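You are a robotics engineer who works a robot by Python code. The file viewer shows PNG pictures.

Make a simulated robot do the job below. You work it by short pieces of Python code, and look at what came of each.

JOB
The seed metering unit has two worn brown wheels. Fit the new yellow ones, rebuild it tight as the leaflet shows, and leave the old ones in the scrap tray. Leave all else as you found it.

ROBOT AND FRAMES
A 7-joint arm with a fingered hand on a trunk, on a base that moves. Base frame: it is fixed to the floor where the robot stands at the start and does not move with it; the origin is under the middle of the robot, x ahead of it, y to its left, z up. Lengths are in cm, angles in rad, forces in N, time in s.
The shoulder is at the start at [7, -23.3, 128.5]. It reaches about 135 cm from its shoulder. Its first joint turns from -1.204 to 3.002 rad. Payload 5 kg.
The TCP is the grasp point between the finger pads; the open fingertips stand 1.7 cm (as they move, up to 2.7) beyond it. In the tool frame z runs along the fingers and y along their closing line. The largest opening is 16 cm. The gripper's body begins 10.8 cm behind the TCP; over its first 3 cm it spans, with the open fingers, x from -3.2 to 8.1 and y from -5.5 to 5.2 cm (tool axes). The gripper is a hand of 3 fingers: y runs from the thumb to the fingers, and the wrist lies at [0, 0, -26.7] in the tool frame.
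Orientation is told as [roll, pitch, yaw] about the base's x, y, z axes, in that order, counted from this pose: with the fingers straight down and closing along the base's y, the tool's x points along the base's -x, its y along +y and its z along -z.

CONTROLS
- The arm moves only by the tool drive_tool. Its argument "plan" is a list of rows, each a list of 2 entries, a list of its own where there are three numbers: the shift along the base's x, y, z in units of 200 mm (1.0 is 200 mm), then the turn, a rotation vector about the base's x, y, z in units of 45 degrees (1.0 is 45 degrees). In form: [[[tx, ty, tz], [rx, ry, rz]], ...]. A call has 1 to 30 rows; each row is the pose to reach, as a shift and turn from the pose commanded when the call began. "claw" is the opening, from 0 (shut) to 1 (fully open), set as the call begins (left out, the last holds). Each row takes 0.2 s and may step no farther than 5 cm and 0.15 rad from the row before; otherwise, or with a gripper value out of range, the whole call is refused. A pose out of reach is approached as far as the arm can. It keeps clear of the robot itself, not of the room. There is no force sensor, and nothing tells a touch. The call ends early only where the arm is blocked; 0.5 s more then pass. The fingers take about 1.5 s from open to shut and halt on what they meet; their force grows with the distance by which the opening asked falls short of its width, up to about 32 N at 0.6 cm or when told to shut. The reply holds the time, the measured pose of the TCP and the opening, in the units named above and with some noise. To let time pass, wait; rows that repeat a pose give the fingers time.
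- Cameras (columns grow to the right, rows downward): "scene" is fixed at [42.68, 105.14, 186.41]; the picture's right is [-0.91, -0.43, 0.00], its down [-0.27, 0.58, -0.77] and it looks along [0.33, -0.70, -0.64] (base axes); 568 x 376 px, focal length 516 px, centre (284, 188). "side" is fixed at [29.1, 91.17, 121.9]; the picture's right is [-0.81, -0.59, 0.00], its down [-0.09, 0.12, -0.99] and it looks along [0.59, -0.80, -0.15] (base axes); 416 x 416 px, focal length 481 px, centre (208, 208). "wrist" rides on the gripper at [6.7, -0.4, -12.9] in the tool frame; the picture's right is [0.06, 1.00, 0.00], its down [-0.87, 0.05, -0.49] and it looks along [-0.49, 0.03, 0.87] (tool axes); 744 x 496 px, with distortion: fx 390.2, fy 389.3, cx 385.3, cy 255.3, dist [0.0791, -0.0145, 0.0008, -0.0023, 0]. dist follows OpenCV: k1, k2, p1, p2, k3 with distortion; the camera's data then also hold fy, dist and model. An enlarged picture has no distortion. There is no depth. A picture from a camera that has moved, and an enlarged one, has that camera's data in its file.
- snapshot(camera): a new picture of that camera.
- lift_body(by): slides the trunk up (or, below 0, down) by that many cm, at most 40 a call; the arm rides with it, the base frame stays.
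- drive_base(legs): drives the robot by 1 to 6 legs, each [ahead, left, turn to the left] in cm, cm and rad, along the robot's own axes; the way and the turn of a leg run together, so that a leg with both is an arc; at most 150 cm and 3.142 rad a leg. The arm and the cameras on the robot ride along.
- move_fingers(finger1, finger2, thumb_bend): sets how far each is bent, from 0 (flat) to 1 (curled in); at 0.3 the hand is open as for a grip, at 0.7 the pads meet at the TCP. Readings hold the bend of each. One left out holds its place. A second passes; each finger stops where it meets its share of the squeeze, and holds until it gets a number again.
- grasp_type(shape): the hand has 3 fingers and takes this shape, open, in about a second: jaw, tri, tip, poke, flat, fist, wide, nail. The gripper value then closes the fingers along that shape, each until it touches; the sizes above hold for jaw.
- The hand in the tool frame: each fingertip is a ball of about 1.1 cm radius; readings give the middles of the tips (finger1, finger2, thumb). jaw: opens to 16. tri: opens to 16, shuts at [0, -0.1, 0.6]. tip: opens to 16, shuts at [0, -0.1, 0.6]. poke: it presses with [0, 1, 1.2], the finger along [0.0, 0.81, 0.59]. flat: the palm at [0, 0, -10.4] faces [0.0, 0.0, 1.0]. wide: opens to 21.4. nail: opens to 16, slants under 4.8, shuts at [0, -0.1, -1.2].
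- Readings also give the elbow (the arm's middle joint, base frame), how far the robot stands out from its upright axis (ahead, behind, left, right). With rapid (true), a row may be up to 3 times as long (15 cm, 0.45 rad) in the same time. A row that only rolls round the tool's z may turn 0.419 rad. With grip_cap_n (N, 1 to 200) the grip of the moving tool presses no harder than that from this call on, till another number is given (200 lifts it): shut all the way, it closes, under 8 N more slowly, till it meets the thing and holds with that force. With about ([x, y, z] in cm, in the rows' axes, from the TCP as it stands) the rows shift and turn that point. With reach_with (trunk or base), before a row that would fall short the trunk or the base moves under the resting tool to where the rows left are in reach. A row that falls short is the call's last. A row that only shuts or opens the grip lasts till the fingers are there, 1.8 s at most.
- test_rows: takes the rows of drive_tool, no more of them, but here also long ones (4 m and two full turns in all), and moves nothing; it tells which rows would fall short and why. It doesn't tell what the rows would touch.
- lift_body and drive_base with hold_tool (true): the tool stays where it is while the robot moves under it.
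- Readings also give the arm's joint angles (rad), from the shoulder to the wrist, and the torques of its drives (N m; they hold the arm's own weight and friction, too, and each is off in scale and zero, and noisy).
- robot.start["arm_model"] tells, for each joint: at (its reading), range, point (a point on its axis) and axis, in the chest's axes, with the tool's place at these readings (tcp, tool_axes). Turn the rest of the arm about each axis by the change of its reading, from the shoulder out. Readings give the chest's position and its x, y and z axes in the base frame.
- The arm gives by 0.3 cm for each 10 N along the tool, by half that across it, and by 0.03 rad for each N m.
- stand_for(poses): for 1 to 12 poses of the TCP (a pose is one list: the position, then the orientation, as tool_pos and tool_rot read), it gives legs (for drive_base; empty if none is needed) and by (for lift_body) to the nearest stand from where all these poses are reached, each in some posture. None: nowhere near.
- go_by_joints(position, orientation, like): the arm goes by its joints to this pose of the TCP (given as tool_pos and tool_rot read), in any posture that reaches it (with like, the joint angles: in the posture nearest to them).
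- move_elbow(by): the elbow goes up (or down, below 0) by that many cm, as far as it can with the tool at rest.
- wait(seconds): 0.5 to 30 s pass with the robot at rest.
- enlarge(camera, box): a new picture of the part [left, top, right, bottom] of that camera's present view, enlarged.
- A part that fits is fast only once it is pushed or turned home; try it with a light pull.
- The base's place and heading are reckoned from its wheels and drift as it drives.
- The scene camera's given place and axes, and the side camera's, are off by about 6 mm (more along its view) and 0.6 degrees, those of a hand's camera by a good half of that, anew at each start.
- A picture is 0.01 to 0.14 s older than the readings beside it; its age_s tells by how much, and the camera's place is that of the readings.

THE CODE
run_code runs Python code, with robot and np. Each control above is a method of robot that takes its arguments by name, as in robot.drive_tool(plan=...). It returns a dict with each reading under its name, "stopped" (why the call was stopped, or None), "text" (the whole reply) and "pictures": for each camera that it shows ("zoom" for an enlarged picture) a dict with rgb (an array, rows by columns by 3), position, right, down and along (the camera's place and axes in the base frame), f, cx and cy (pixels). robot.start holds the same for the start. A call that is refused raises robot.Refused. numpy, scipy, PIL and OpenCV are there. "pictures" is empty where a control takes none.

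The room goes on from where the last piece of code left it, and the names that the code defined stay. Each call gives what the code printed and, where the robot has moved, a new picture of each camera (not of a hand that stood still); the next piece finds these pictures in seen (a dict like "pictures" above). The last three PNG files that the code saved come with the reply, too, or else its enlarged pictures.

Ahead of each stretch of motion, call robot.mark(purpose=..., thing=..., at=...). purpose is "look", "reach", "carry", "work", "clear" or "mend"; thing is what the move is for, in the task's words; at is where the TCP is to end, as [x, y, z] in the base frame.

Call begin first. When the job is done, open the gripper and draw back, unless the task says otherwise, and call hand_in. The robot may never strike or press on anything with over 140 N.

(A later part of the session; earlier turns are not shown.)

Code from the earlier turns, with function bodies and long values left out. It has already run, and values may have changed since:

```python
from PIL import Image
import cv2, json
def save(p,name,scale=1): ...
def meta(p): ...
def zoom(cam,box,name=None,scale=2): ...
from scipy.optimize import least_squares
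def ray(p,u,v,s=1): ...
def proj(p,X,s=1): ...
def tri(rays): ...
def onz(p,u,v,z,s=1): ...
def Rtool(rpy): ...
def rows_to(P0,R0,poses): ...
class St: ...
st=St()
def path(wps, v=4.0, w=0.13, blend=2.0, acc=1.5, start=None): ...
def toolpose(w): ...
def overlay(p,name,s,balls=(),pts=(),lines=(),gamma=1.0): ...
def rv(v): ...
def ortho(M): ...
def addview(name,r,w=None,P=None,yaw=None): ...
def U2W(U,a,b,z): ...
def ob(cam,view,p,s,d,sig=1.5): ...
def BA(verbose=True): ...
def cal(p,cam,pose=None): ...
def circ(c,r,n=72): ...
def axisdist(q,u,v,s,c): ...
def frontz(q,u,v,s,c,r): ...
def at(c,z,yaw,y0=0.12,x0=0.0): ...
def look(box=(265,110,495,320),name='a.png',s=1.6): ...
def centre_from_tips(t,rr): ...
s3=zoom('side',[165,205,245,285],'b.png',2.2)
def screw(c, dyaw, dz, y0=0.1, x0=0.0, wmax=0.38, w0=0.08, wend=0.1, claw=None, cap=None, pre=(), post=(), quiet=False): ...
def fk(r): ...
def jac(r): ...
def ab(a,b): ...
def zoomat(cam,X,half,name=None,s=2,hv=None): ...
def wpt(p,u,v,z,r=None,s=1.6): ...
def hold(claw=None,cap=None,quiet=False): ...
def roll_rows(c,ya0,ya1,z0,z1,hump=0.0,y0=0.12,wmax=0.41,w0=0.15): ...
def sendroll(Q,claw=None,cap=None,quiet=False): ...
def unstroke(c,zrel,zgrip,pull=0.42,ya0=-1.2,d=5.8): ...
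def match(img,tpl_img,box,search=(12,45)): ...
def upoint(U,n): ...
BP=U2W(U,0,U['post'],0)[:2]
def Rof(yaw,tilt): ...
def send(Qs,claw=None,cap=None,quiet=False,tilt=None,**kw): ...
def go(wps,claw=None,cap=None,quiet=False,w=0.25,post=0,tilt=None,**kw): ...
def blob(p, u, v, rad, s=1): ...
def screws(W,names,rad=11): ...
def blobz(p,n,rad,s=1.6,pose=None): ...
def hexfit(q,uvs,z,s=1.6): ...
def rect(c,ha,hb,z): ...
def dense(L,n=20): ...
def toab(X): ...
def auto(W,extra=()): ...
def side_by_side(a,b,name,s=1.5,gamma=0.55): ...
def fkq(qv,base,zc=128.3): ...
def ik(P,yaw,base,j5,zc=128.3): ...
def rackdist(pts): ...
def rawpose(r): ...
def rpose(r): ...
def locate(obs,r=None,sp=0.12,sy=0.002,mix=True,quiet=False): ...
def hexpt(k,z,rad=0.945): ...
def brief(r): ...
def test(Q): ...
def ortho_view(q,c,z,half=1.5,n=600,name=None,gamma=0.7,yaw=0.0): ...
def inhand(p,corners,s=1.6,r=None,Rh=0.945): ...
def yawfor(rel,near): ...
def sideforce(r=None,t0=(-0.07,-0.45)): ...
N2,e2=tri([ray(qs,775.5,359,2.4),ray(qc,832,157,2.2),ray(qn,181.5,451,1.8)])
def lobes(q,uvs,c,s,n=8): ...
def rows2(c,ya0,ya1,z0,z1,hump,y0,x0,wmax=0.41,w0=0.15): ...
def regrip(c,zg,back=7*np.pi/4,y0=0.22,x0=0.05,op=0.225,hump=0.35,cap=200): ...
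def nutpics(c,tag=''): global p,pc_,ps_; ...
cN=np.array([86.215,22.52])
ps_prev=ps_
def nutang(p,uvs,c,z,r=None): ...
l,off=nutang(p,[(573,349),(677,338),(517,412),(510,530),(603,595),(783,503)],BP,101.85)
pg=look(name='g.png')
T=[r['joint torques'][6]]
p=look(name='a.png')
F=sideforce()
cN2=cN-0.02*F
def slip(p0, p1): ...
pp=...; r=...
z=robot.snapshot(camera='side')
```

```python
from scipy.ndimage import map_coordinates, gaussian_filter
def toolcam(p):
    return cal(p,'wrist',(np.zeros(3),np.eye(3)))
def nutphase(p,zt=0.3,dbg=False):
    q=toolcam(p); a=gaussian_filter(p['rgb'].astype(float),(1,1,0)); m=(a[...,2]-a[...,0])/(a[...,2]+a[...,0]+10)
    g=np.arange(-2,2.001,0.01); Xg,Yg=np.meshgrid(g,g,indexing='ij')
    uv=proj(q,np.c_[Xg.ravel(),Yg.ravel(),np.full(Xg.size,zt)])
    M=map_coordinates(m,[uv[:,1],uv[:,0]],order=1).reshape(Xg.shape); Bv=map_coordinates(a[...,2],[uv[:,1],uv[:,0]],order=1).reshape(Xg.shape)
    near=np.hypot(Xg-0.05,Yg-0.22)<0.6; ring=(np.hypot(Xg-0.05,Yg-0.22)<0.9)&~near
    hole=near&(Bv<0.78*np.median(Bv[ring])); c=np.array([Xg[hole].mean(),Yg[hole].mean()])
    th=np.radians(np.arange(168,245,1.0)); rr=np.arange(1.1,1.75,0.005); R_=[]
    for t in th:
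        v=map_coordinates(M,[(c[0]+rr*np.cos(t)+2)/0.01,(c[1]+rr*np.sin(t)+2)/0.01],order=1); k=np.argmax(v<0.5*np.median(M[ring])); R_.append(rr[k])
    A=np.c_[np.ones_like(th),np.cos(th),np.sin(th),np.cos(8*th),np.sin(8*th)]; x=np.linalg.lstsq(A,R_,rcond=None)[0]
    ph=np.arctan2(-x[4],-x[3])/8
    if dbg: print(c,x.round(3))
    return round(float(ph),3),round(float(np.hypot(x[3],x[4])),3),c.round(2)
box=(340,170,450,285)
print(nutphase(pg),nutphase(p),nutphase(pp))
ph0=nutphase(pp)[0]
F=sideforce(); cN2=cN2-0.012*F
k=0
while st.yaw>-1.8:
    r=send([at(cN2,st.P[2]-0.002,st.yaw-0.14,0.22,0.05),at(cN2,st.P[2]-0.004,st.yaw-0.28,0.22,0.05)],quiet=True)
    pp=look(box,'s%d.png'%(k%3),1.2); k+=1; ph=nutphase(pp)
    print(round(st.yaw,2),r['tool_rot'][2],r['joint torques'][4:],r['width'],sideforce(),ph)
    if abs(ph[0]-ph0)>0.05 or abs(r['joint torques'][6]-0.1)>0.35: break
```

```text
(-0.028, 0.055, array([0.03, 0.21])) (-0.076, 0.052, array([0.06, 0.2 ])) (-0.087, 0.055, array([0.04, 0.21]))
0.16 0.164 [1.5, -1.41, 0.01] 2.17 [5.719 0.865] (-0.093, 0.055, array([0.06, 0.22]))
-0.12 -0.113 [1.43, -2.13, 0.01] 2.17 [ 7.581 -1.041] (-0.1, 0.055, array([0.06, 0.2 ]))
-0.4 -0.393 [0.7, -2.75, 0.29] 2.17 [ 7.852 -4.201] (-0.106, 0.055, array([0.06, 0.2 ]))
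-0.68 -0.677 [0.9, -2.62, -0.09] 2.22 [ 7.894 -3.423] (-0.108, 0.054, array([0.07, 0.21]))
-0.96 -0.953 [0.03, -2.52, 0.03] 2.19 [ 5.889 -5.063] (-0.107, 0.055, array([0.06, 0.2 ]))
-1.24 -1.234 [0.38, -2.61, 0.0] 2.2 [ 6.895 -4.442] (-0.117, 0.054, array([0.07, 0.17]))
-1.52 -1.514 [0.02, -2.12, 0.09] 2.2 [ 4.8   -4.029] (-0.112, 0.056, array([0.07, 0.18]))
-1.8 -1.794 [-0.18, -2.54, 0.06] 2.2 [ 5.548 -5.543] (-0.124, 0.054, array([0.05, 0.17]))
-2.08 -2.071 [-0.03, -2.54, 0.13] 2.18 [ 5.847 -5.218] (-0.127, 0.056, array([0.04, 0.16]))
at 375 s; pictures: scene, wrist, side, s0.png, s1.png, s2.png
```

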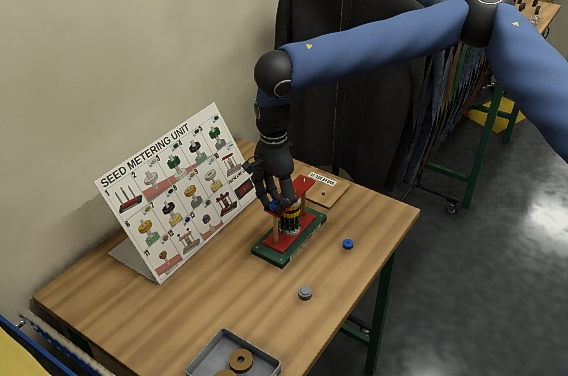

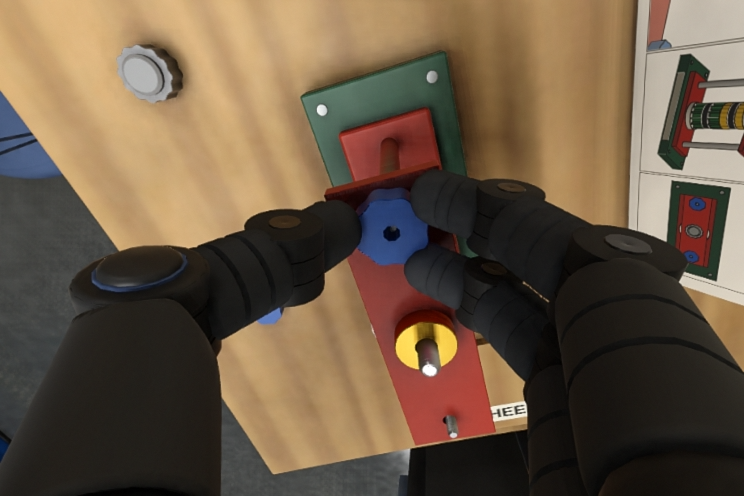

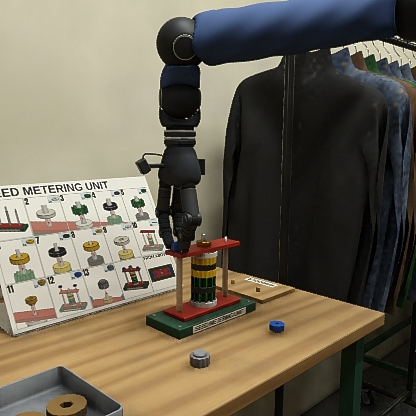

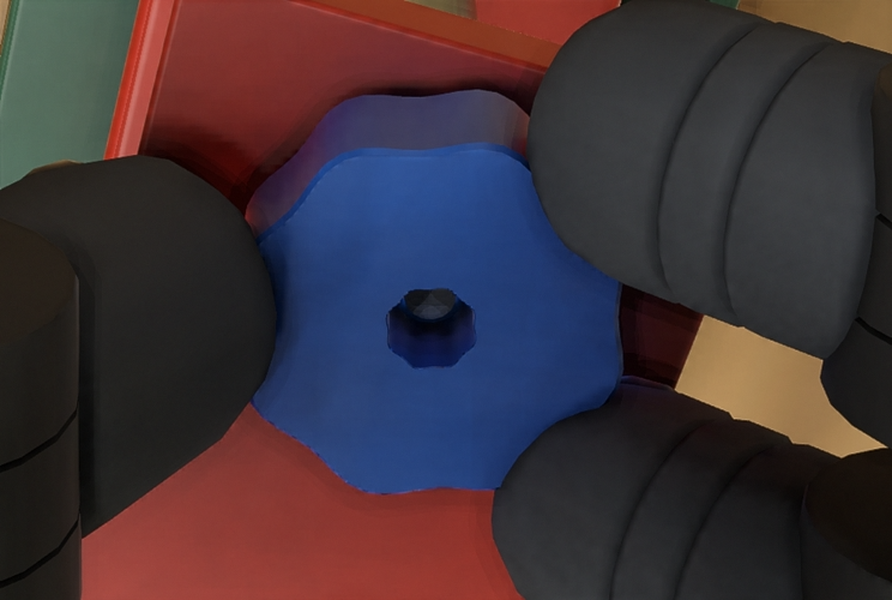

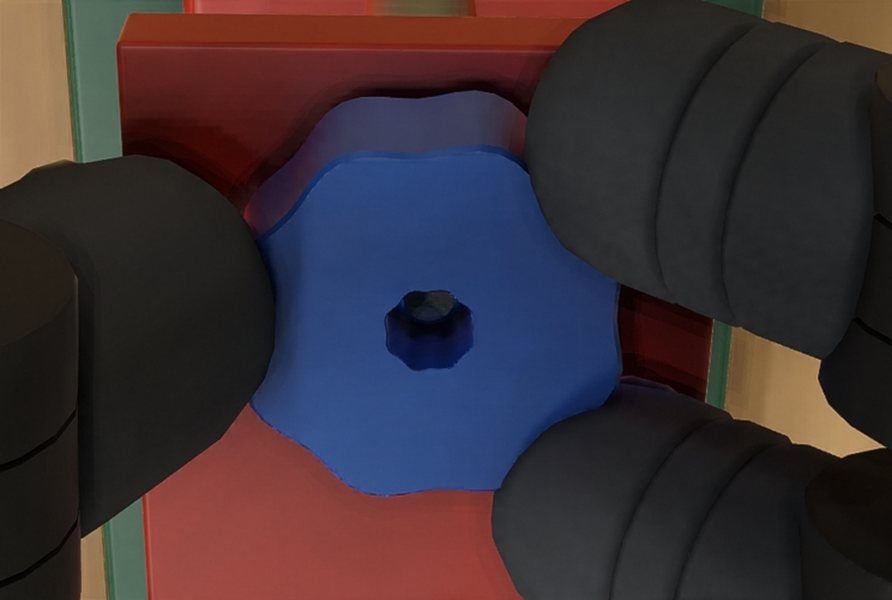

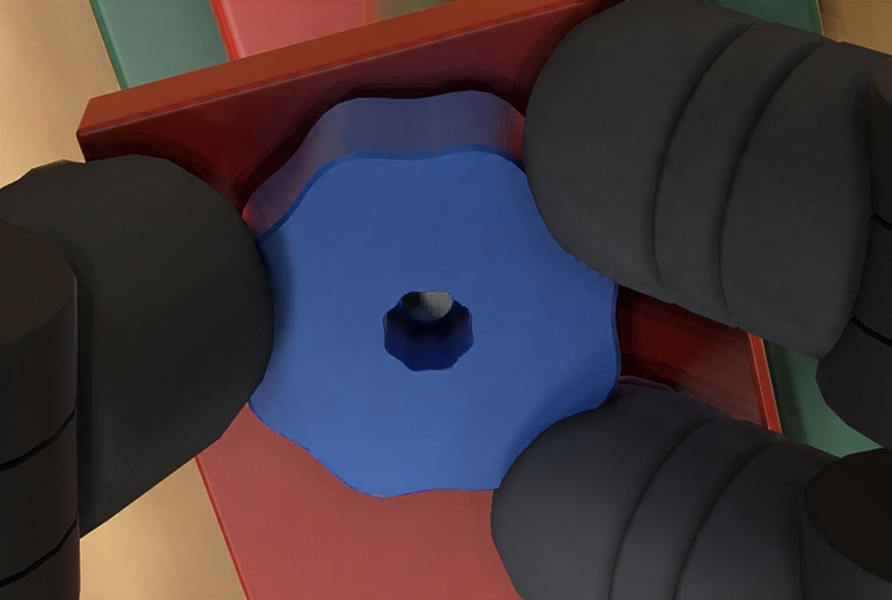

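```python
ps_=zoomat('side',[*BP,102],20,'b.png',2.2)
qs=cal(ps_,'side')
for nm in ['s3','s9','s20','pt','ps']:
    o=globals().get(nm); print(nm, None if o is None else (o['rgb'].shape,o['f'],o['cx'],o['cy'],np.round(o['position'],1)))
def reproject(src,dst,name,s=2.2):
    H,W=dst['rgb'].shape[:2]; u,v=np.meshgrid(np.arange(int(W*s))/s,np.arange(int(H*s))/s)
    d=np.array(dst['along'])+((u-dst['cx'])/dst['f'])[...,None]*np.array(dst['right'])+((v-dst['cy'])/dst['f'])[...,None]*np.array(dst['down'])
    z=d@np.array(src['along']); x=d@np.array(src['right'])/z*src['f']+src['cx']; y=d@np.array(src['down'])/z*src['f']+src['cy']
    im=cv2.remap(src['rgb'],(x-0.5).astype(np.float32),(y-0.5).astype(np.float32),cv2.INTER_CUBIC); Image.fromarray(im).save(name); return im
A=reproject(s3,ps_,'a.png'); B=reproject(ps_,ps_,'b.png')
g=lambda im:(255*(im/255.)**0.6).astype(np.uint8)
Image.fromarray(np.hstack([g(A)[330:800,180:720],g(B)[330:800,180:720]])).resize((1620,705),Image.LANCZOS).save('c.png')
```

```text
s3 ((416, 416, 3), 2499.4, 223.6, 15.6, array([ 29.1,  91.2, 121.9]))
s9 ((416, 416, 3), 2499.4, 358.8, 15.6, array([ 29.1,  91.2, 121.9]))
s20 ((416, 416, 3), 2499.4, 114.4, 67.6, array([ 29.1,  91.2, 121.9]))
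pt ((416, 416, 3), 2666.1, 221.9, -77.7, array([ 29.1,  91.2, 121.9]))
ps ((416, 416, 3), 1249.7, 176.8, 20.8, array([ 29.1,  91.2, 121.9]))
at 375 s; pictures: a.png, b.png, c.png
```

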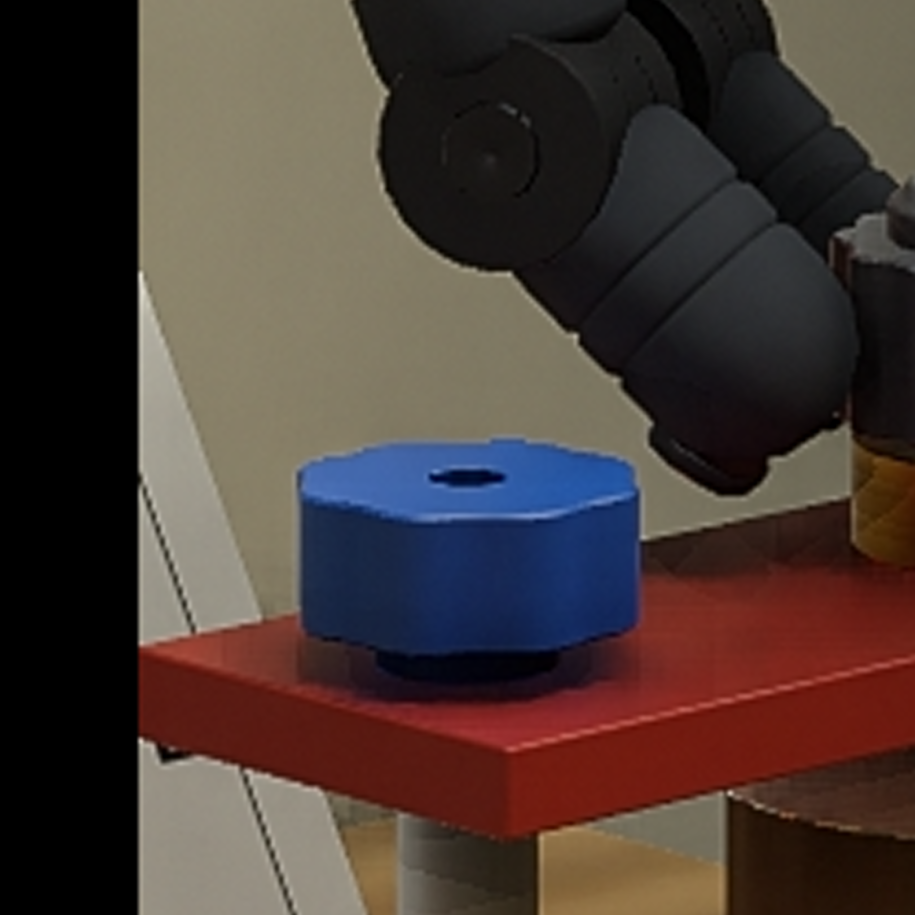

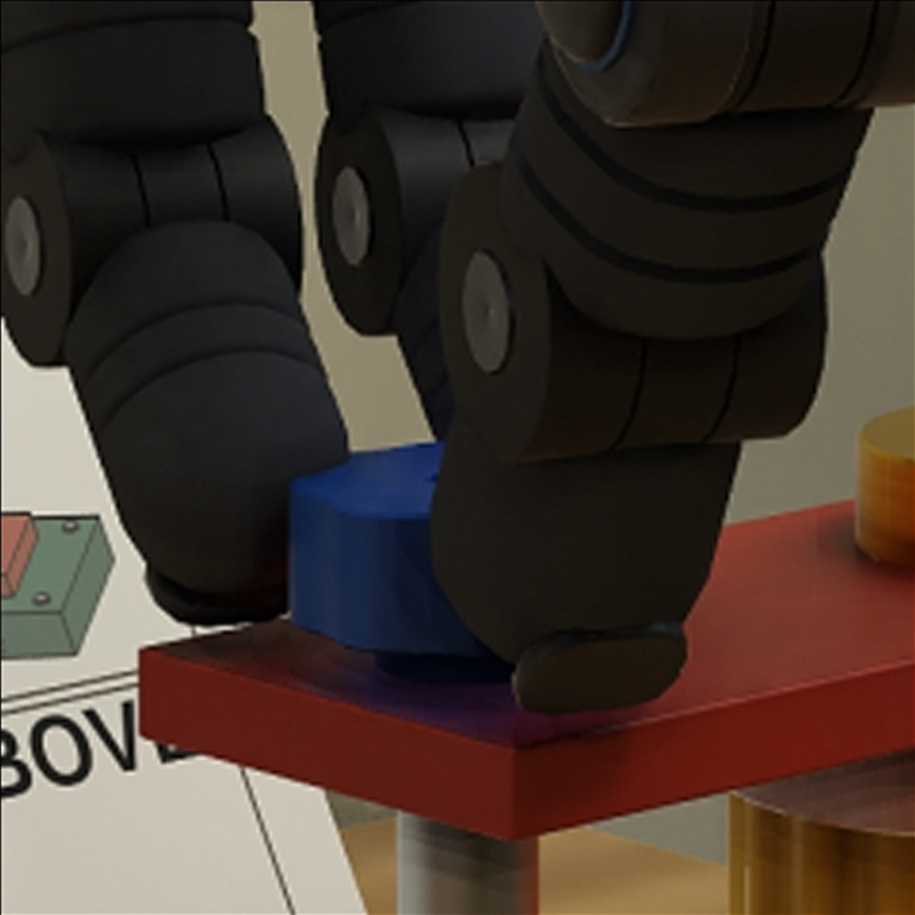

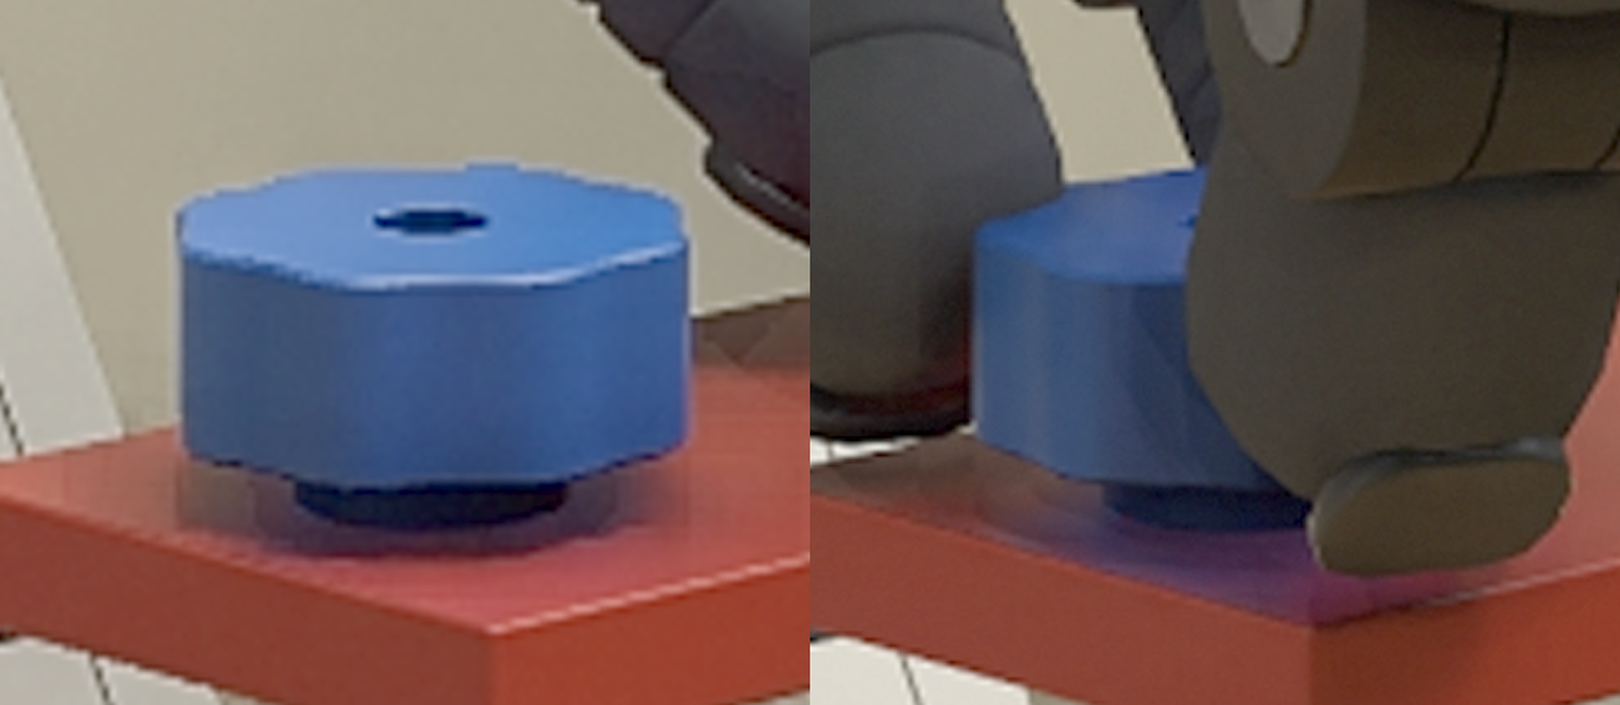

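```python
def edge_v(im,us,v0,v1,fn,sign=1):
    a=gaussian_filter(fn(im.astype(float)),(0.8,2)); out=[]
    for u in us:
        g=sign*np.gradient(a[v0:v1,u]); k=int(np.argmax(g)); w=np.clip(g[max(0,k-4):k+5],0,None)**2; out.append(v0+max(0,k-4)+(w*np.arange(len(w))).sum()/w.sum())
    return np.round(out,1)
Cp=reproject(ps_prev,ps_,'x.png')
red=lambda a:a[...,0]
for nm,im,dv in [('orig',A,0),('now',B,0),('stroke1',Cp,-38)]:
    print(nm,'neck',edge_v(im,[400,415,430],660+dv,700+dv,red),'plate bottom',edge_v(im,[200,300,380],740,830,lambda a:a[...,1]))
import os; os.remove('x.png')
```

```text
orig neck [676.2 680.6 681.2] plate bottom [755.1 782.2 804.7]
now neck [678.2 682.4 683.4] plate bottom [755.1 782.  804.4]
stroke1 neck [639.9 642.2 644.6] plate bottom [755.  781.3 803.1]
at 375 s; pictures: none, as the robot has not moved
```

```python
off=-nutphase(pp)[0]+0.03; print(off)
r=regrip(cN,102.12,back=7*np.pi/4+off)
pp=look(box,'g.png',1.2); ph0=nutphase(pp); print(ph0); ph0=ph0[0]
def tighten(c,ymin,step=0.28,y0=0.22,x0=0.05,lim=0.06,fn=None):
    global pp
    fn=fn or nutphase
    prev=fn(look(box,'g.png',1.2))[0]; k=0
    while st.yaw-step>ymin:
        r=send([at(c,st.P[2]-0.002,st.yaw-step/2,y0,x0),at(c,st.P[2]-0.004,st.yaw-step,y0,x0)],quiet=True)
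        pp=look(box,'s%d.png'%(k%2),1.2); k+=1; ph=fn(pp)
        print(round(st.yaw,2),round((r['tool_rot'][2]-st.yaw+np.pi)%(2*np.pi)-np.pi,3),r['joint torques'][4:],r['width'],sideforce().round(1),ph)
        if abs(ph[0]-prev)>lim or abs(r['joint torques'][6]-0.1)>0.35: return True
        prev=ph[0]
    return False
print(tighten(cN,1.0))
ps_=zoomat('side',[*BP,102],20,'b.png',2.2)
```

```text
0.157
t 382.5 | cmd [ 86.077  22.698 102.12 ] 3.577 | pos [ 86.44  22.78 102.1 ] [ 0.001  0.004 -2.705] w 1.92 elbow [50.75, 1.85, 152.92]
  tips [[1.51, 1.76, 0.64], [-1.53, 2.02, 0.59], [0.02, -2.14, 0.43]]
  q [2.204, 0.696, -2.395, 1.691, -1.133, 0.417, -2.679] tq [36.31, -17.83, 12.05, -3.53, -0.24, -0.01, 0.27]
grip centre [-0.158  0.163  2.309] F [-1.607  0.625]
(0.024, 0.055, array([-0.08,  0.14]))
3.3 0.011 [-0.68, 0.53, 0.44] 1.92 [-4.  1.] (-0.052, 0.056, array([-0.09,  0.16]))
True
at 383 s; pictures: scene, wrist, side, g.png, s0.png, b.png
```

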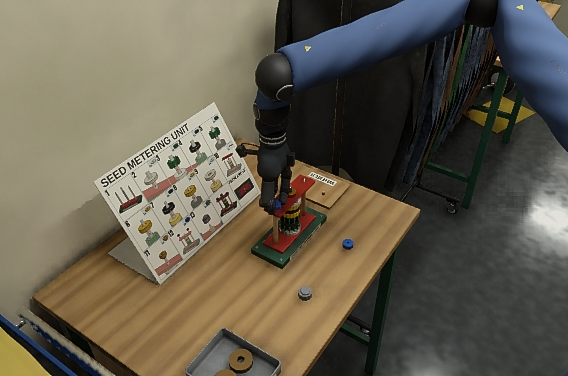

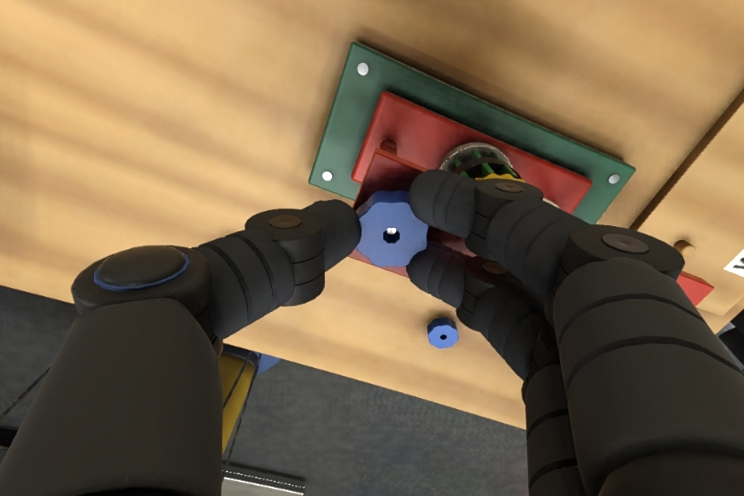

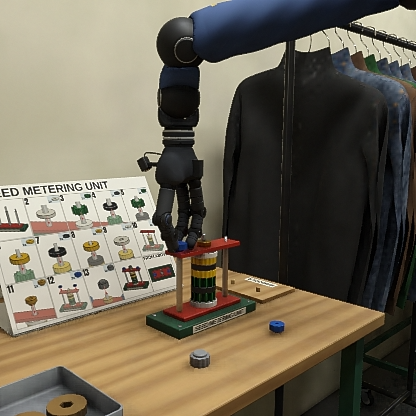

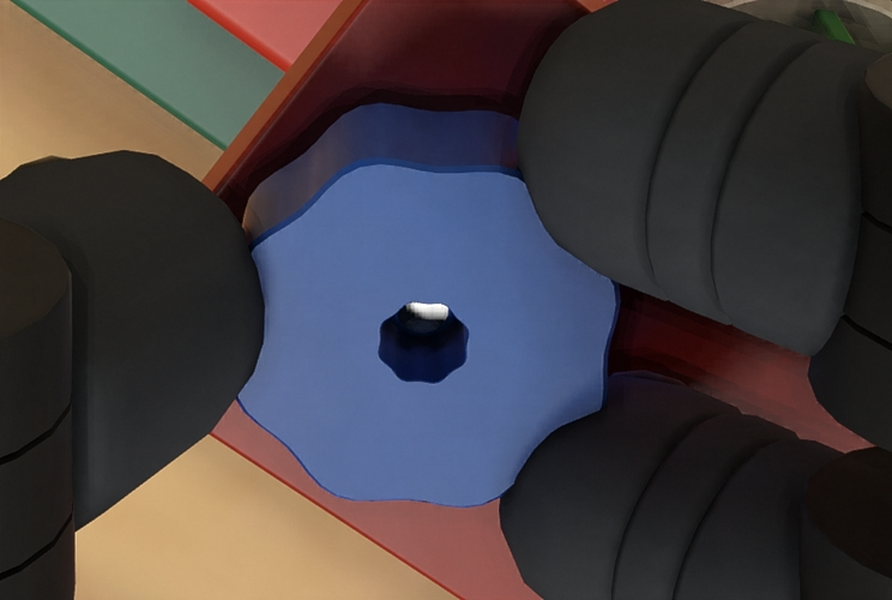

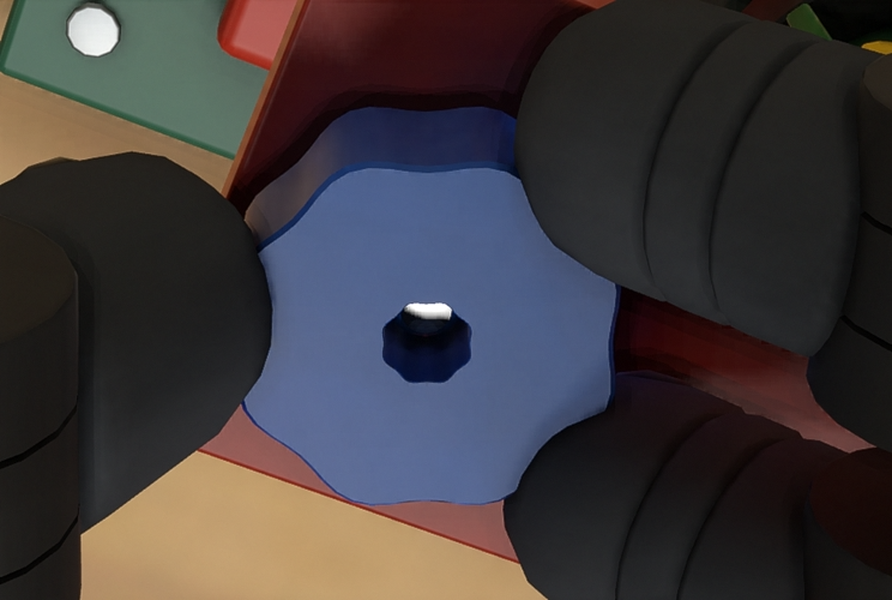

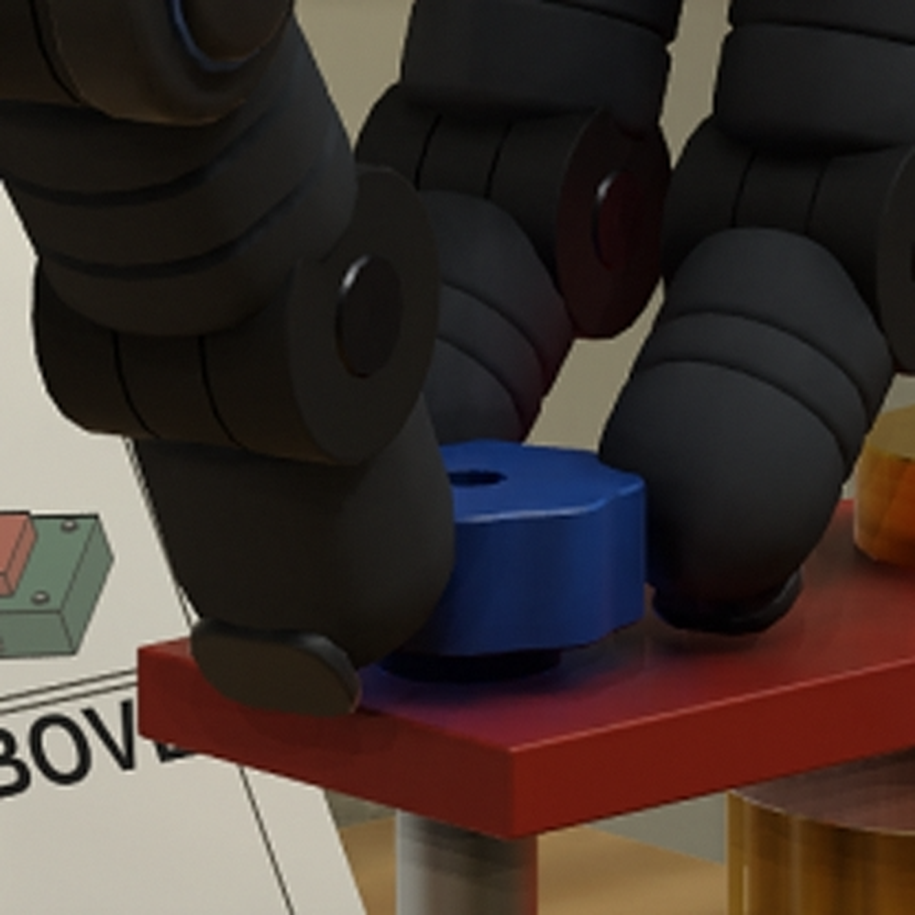

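```python
prev=nutphase(pp)[0]
for k in range(3):
    r=send([at(cN,st.P[2],st.yaw-0.13,0.22,0.05)],quiet=True)
    pp=look(box,'s%d.png'%k,1.2); ph=nutphase(pp); lag=(r['tool_rot'][2]-st.yaw+np.pi)%(2*np.pi)-np.pi
    print(round(st.yaw,2),round(lag,3),r['joint torques'][4:],r['width'],sideforce().round(1),ph,'nut angle',round(st.yaw+lag-ph[0],3))
    if prev-ph[0]>0.09: break
    prev=ph[0]
```

```text
3.17 0.013 [-0.54, 0.32, 0.41] 1.9 [-3.1  0.8] (-0.062, 0.056, array([-0.09,  0.17])) nut angle 3.242
3.04 0.01 [0.37, 0.02, 0.42] 1.89 [-0.5  2.1] (-0.07, 0.056, array([-0.1 ,  0.19])) nut angle 3.117
2.91 0.016 [0.02, 0.83, 0.43] 1.89 [-3.5  3.3] (-0.081, 0.057, array([-0.08,  0.19])) nut angle 3.004
at 385 s; pictures: scene, wrist, side, s0.png, s1.png, s2.png
```

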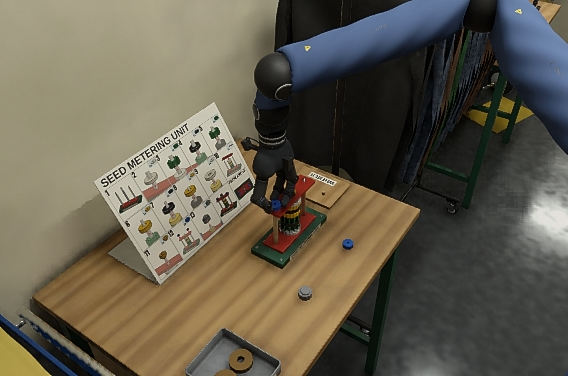

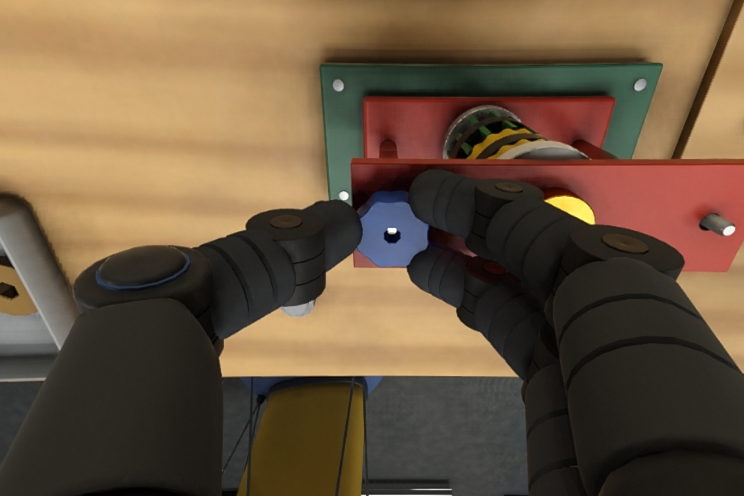

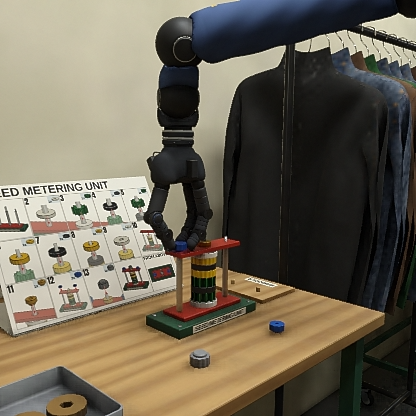

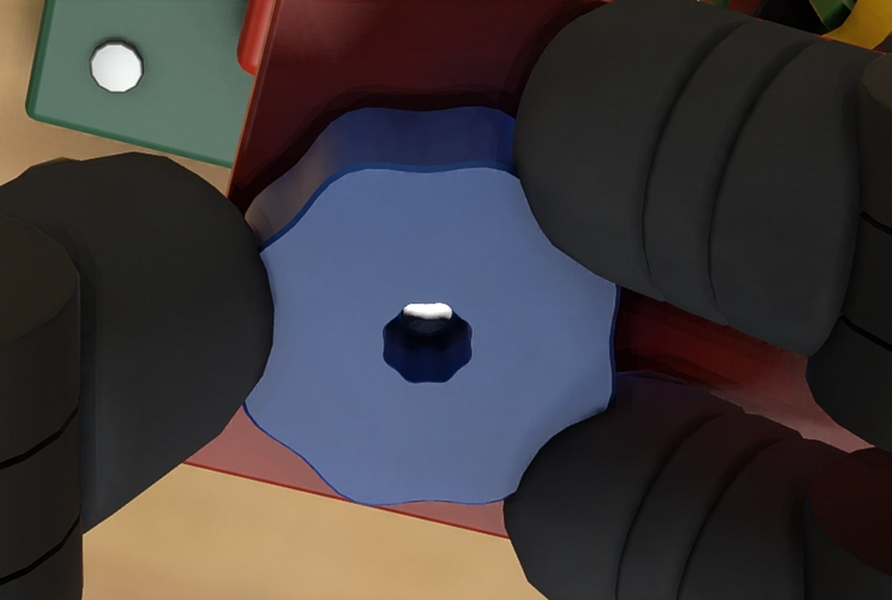

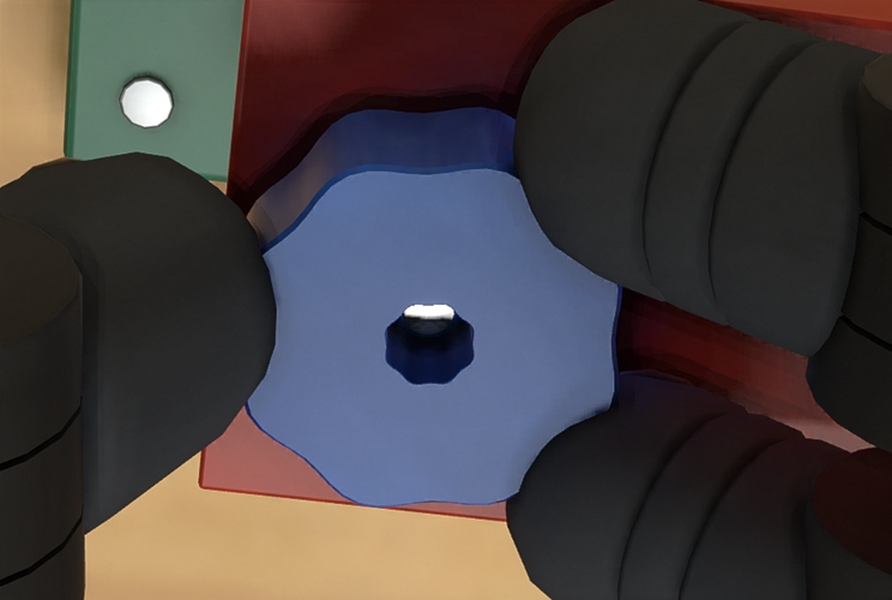

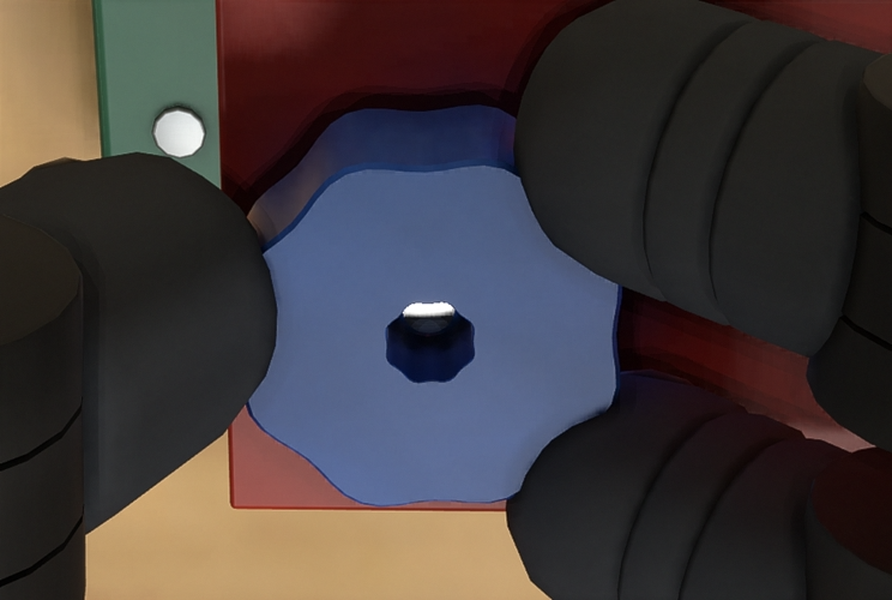

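```python
prev=nutphase(pp)[0]
for k in range(5):
    r=send([at(cN,st.P[2],st.yaw-0.11,0.22,0.05),at(cN,st.P[2],st.yaw-0.22,0.22,0.05)],quiet=True)
    pp=look(box,'s%d.png'%(k%2),1.2); ph=nutphase(pp); lag=(r['tool_rot'][2]-st.yaw+np.pi)%(2*np.pi)-np.pi
    print(round(st.yaw,2),round(lag,3),r['joint torques'][4:],r['width'],sideforce().round(1),ph,'nut angle',round(st.yaw+lag-ph[0],3))
    if prev-ph[0]>0.09 or r['joint torques'][6]>0.85: break
    prev=ph[0]
ps_=zoomat('side',[*BP,102],20,'b.png',2.2)
```

```text
2.69 0.013 [0.52, 0.75, 0.31] 1.88 [-2.3  4.2] (-0.101, 0.056, array([-0.08,  0.21])) nut angle 2.801
2.47 0.011 [-0.23, 1.67, 0.46] 1.88 [-6.3  4.9] (-0.114, 0.058, array([-0.06,  0.2 ])) nut angle 2.592
2.25 0.017 [-0.3, 2.17, 0.51] 1.88 [-7.8  6. ] (-0.139, 0.056, array([-0.04,  0.21])) nut angle 2.403
2.03 0.016 [0.28, 1.89, 0.63] 1.88 [-5.9  6.6] (-0.169, 0.056, array([-0.04,  0.22])) nut angle 2.212
1.81 0.017 [0.77, 1.58, 0.75] 1.88 [-4.   6.9] (-0.22, 0.056, array([-0.05,  0.22])) nut angle 2.044
at 389 s; pictures: scene, wrist, side, s1.png, s0.png, b.png
```

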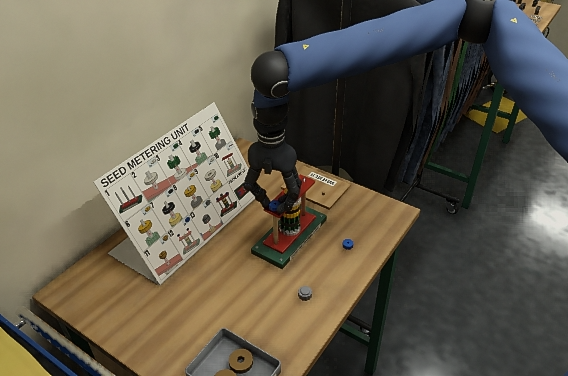

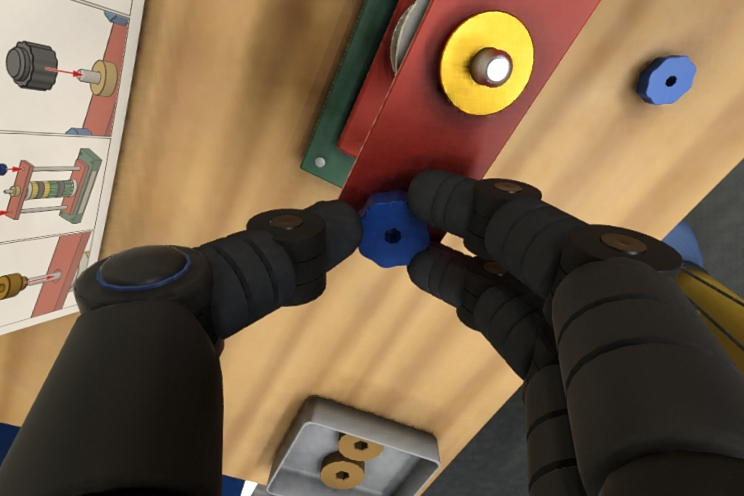

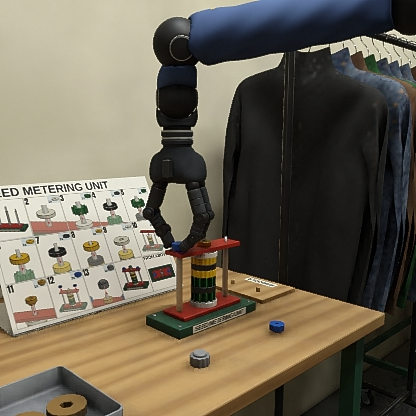

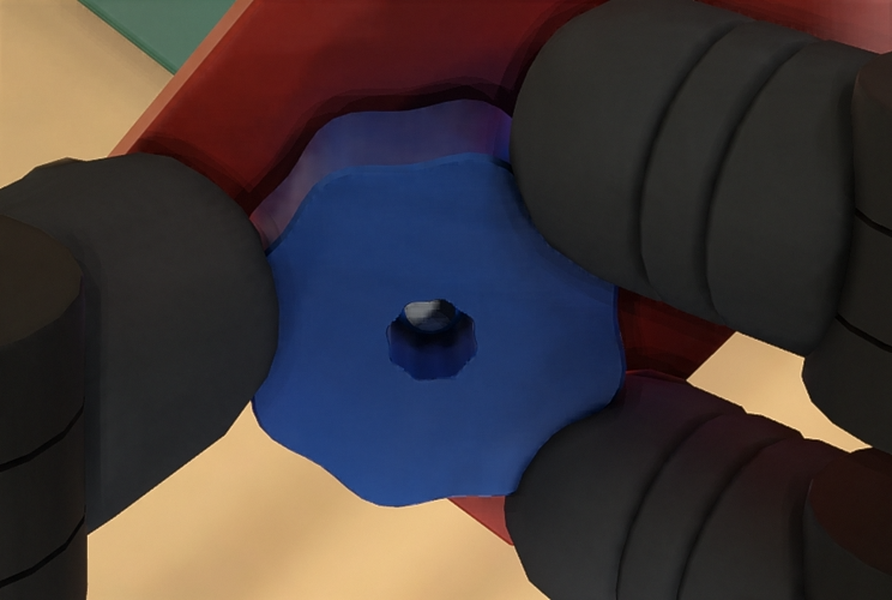

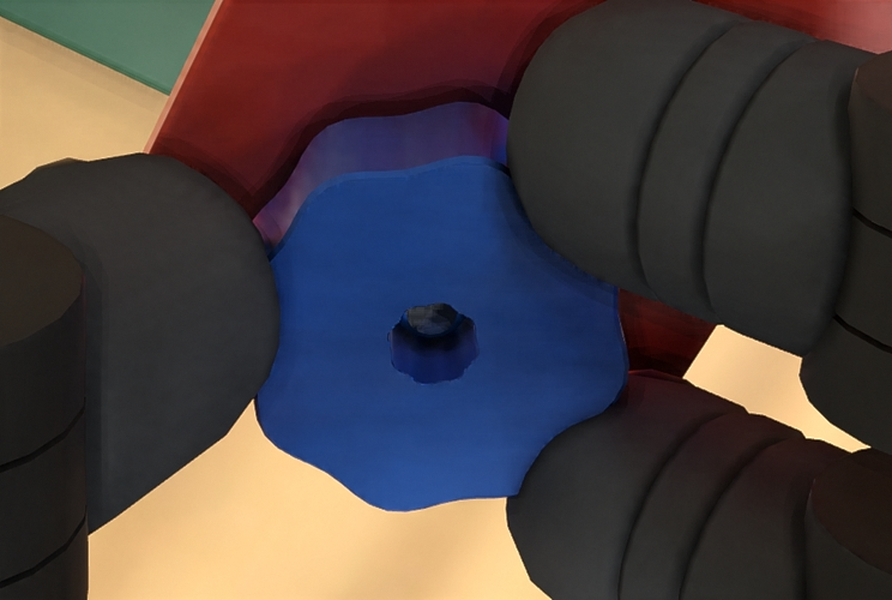

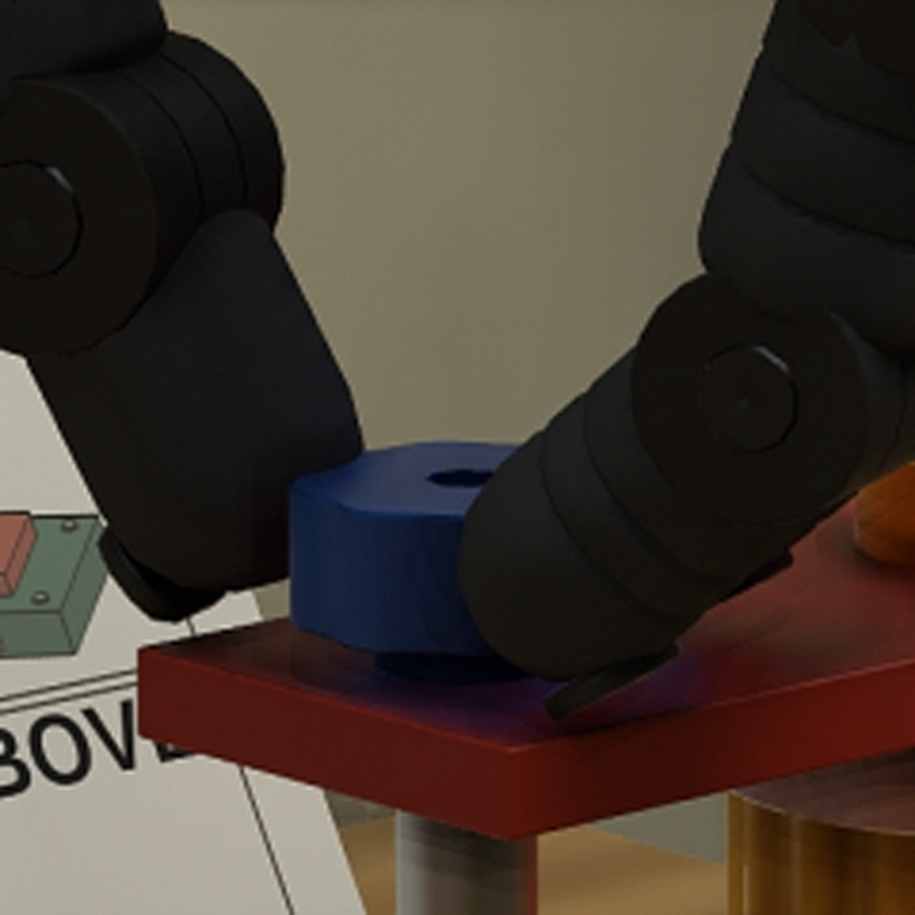

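```python
for e in st.log:
    r_=e['r']
    if r_['time']<24: print(round(r_['time'],1),np.round(e['P'],2),round(e['yaw'],3),r_['tool_pos'],r_['tool_rot'][2],r_['width'],r_['joint torques'][4:])
for e in st.log:
    r_=e['r']
    if 24<r_['time']<135 and e['yaw']>4: print(round(r_['time'],1),round(e['yaw'],3),round((r_['tool_rot'][2]-e['yaw']+np.pi)%(2*np.pi)-np.pi,3),r_['width'],r_['joint torques'][6])
```

```text
2.5 [ 71.   20.5 119. ] -0.2 [71.03, 20.37, 118.95] -0.203 9.48 [-0.14, -0.33, 0.15]
6.2 [ 85.39  15.95 102.7 ] -1.2 [85.05, 15.69, 102.8] -1.203 4.92 [-0.16, -0.52, 0.15]
7.5 [ 85.27  15.95 102.8 ] -1.2 [85.39, 15.98, 102.76] -1.203 2.47 [-0.1, 0.06, 0.0]
9.9 [ 85.48  15.98 102.92] 1.4 [85.58, 15.95, 102.94] 1.398 2.43 [1.7, -1.33, 0.23]
12.5 [ 85.36  16.02 103.35] 4.25 [85.27, 16.02, 103.38] -2.029 2.44 [0.11, -1.0, 0.2]
13.4 [ 85.36  16.02 103.75] 4.25 [85.35, 16.08, 103.79] -2.031 2.43 [-0.18, -0.38, 0.05]
17.8 [74.05 32.93 87.35] 1.42 [74.06, 32.97, 87.29] 1.422 2.43 [-0.09, -0.4, 0.07]
18.3 [74.05 32.93 87.2 ] 1.42 [73.97, 33.09, 87.28] 1.423 2.43 [-0.07, -0.53, 0.14]
19.5 [74.05 32.93 87.2 ] 1.42 [73.98, 33.08, 87.29] 1.422 4.48 [-0.02, -0.41, 0.18]
23.4 [ 86.34  22.33 102.15] -1.2 [86.34, 22.36, 102.26] -1.2 4.49 [-0.03, -0.43, 0.13]
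28.5 4.25 0.005 1.97 0.23
29.7 4.61 0.001 2.0 0.11
30.7 4.61 -0.001 2.09 -0.02
32.3 4.61 -0.001 3.54 0.08
41.8 4.6 0.007 2.04 0.21
42.1 4.6 0.002 2.07 0.25
43.4 4.6 0.002 3.44 0.13
52.6 4.6 0.003 1.92 0.28
53.1 4.6 0.003 1.93 0.11
54.4 4.6 0.001 3.49 0.15
63.8 4.6 0.003 1.96 0.16
64.1 4.6 0.001 1.96 0.21
65.3 4.6 0.0 3.42 0.09
75.0 4.6 0.004 2.14 0.12
90.2 4.55 0.009 1.99 0.35
90.6 4.55 0.009 1.99 0.0
92.4 4.55 0.002 3.54 0.23
101.8 4.55 0.004 2.0 0.22
102.1 4.55 0.004 1.96 0.15
103.4 4.55 0.0 3.56 0.26
112.6 4.55 0.005 1.99 0.02
112.9 4.55 0.001 1.99 0.09
114.2 4.55 -0.002 3.54 0.18
123.8 4.55 0.003 2.16 0.23
124.1 4.55 0.003 2.16 0.16
125.4 4.55 0.0 3.51 0.09
134.6 4.55 0.001 2.05 0.07
at 389 s; pictures: none, as the robot has not moved
```

```python
robot.mark(purpose='clear',thing='first blue nut',at=[86.6,22.5,105.5])
hold(claw=0.26,quiet=True)
robot.mark(purpose='reach',thing='second blue nut',at=[70.2,13.15,86.9])
x,y,_,ya=at(N2,0,2.04,0.22,0.05); x-=0.08; y-=0.1
wps=[(st.P[0],st.P[1],106.2,st.yaw),(x,y,106.2,ya),(x,y,89.5,ya)]
r=go(wps,v=[2.5,4.2,3.5],blend=[1.4,8,0],w=0.14)
p=look(name='a.png')
ps1=zoomat('side',[*BP,102],20,'b.png',2.2)
pc1=zoomat('scene',[85.44,15.96,100.5],30,'c.png',2.2,hv=24)
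```

```text
t 392.8 | cmd [70.119 13.1   89.5  ] 2.04 | pos [70.22 13.2  89.74] [0.005 0.007 2.035] w 4.2 elbow [40.05, -12.22, 140.18]
  tips [[1.44, 3.28, 0.75], [-1.49, 3.16, 0.61], [0.05, -3.33, 0.51]]
  q [2.077, 1.086, -2.299, 1.995, -1.239, 0.091, -1.185] tq [26.06, -20.94, 11.55, 0.21, -0.1, -0.46, 0.22]
at 393 s; pictures: scene, wrist, side, a.png, b.png, c.png
```

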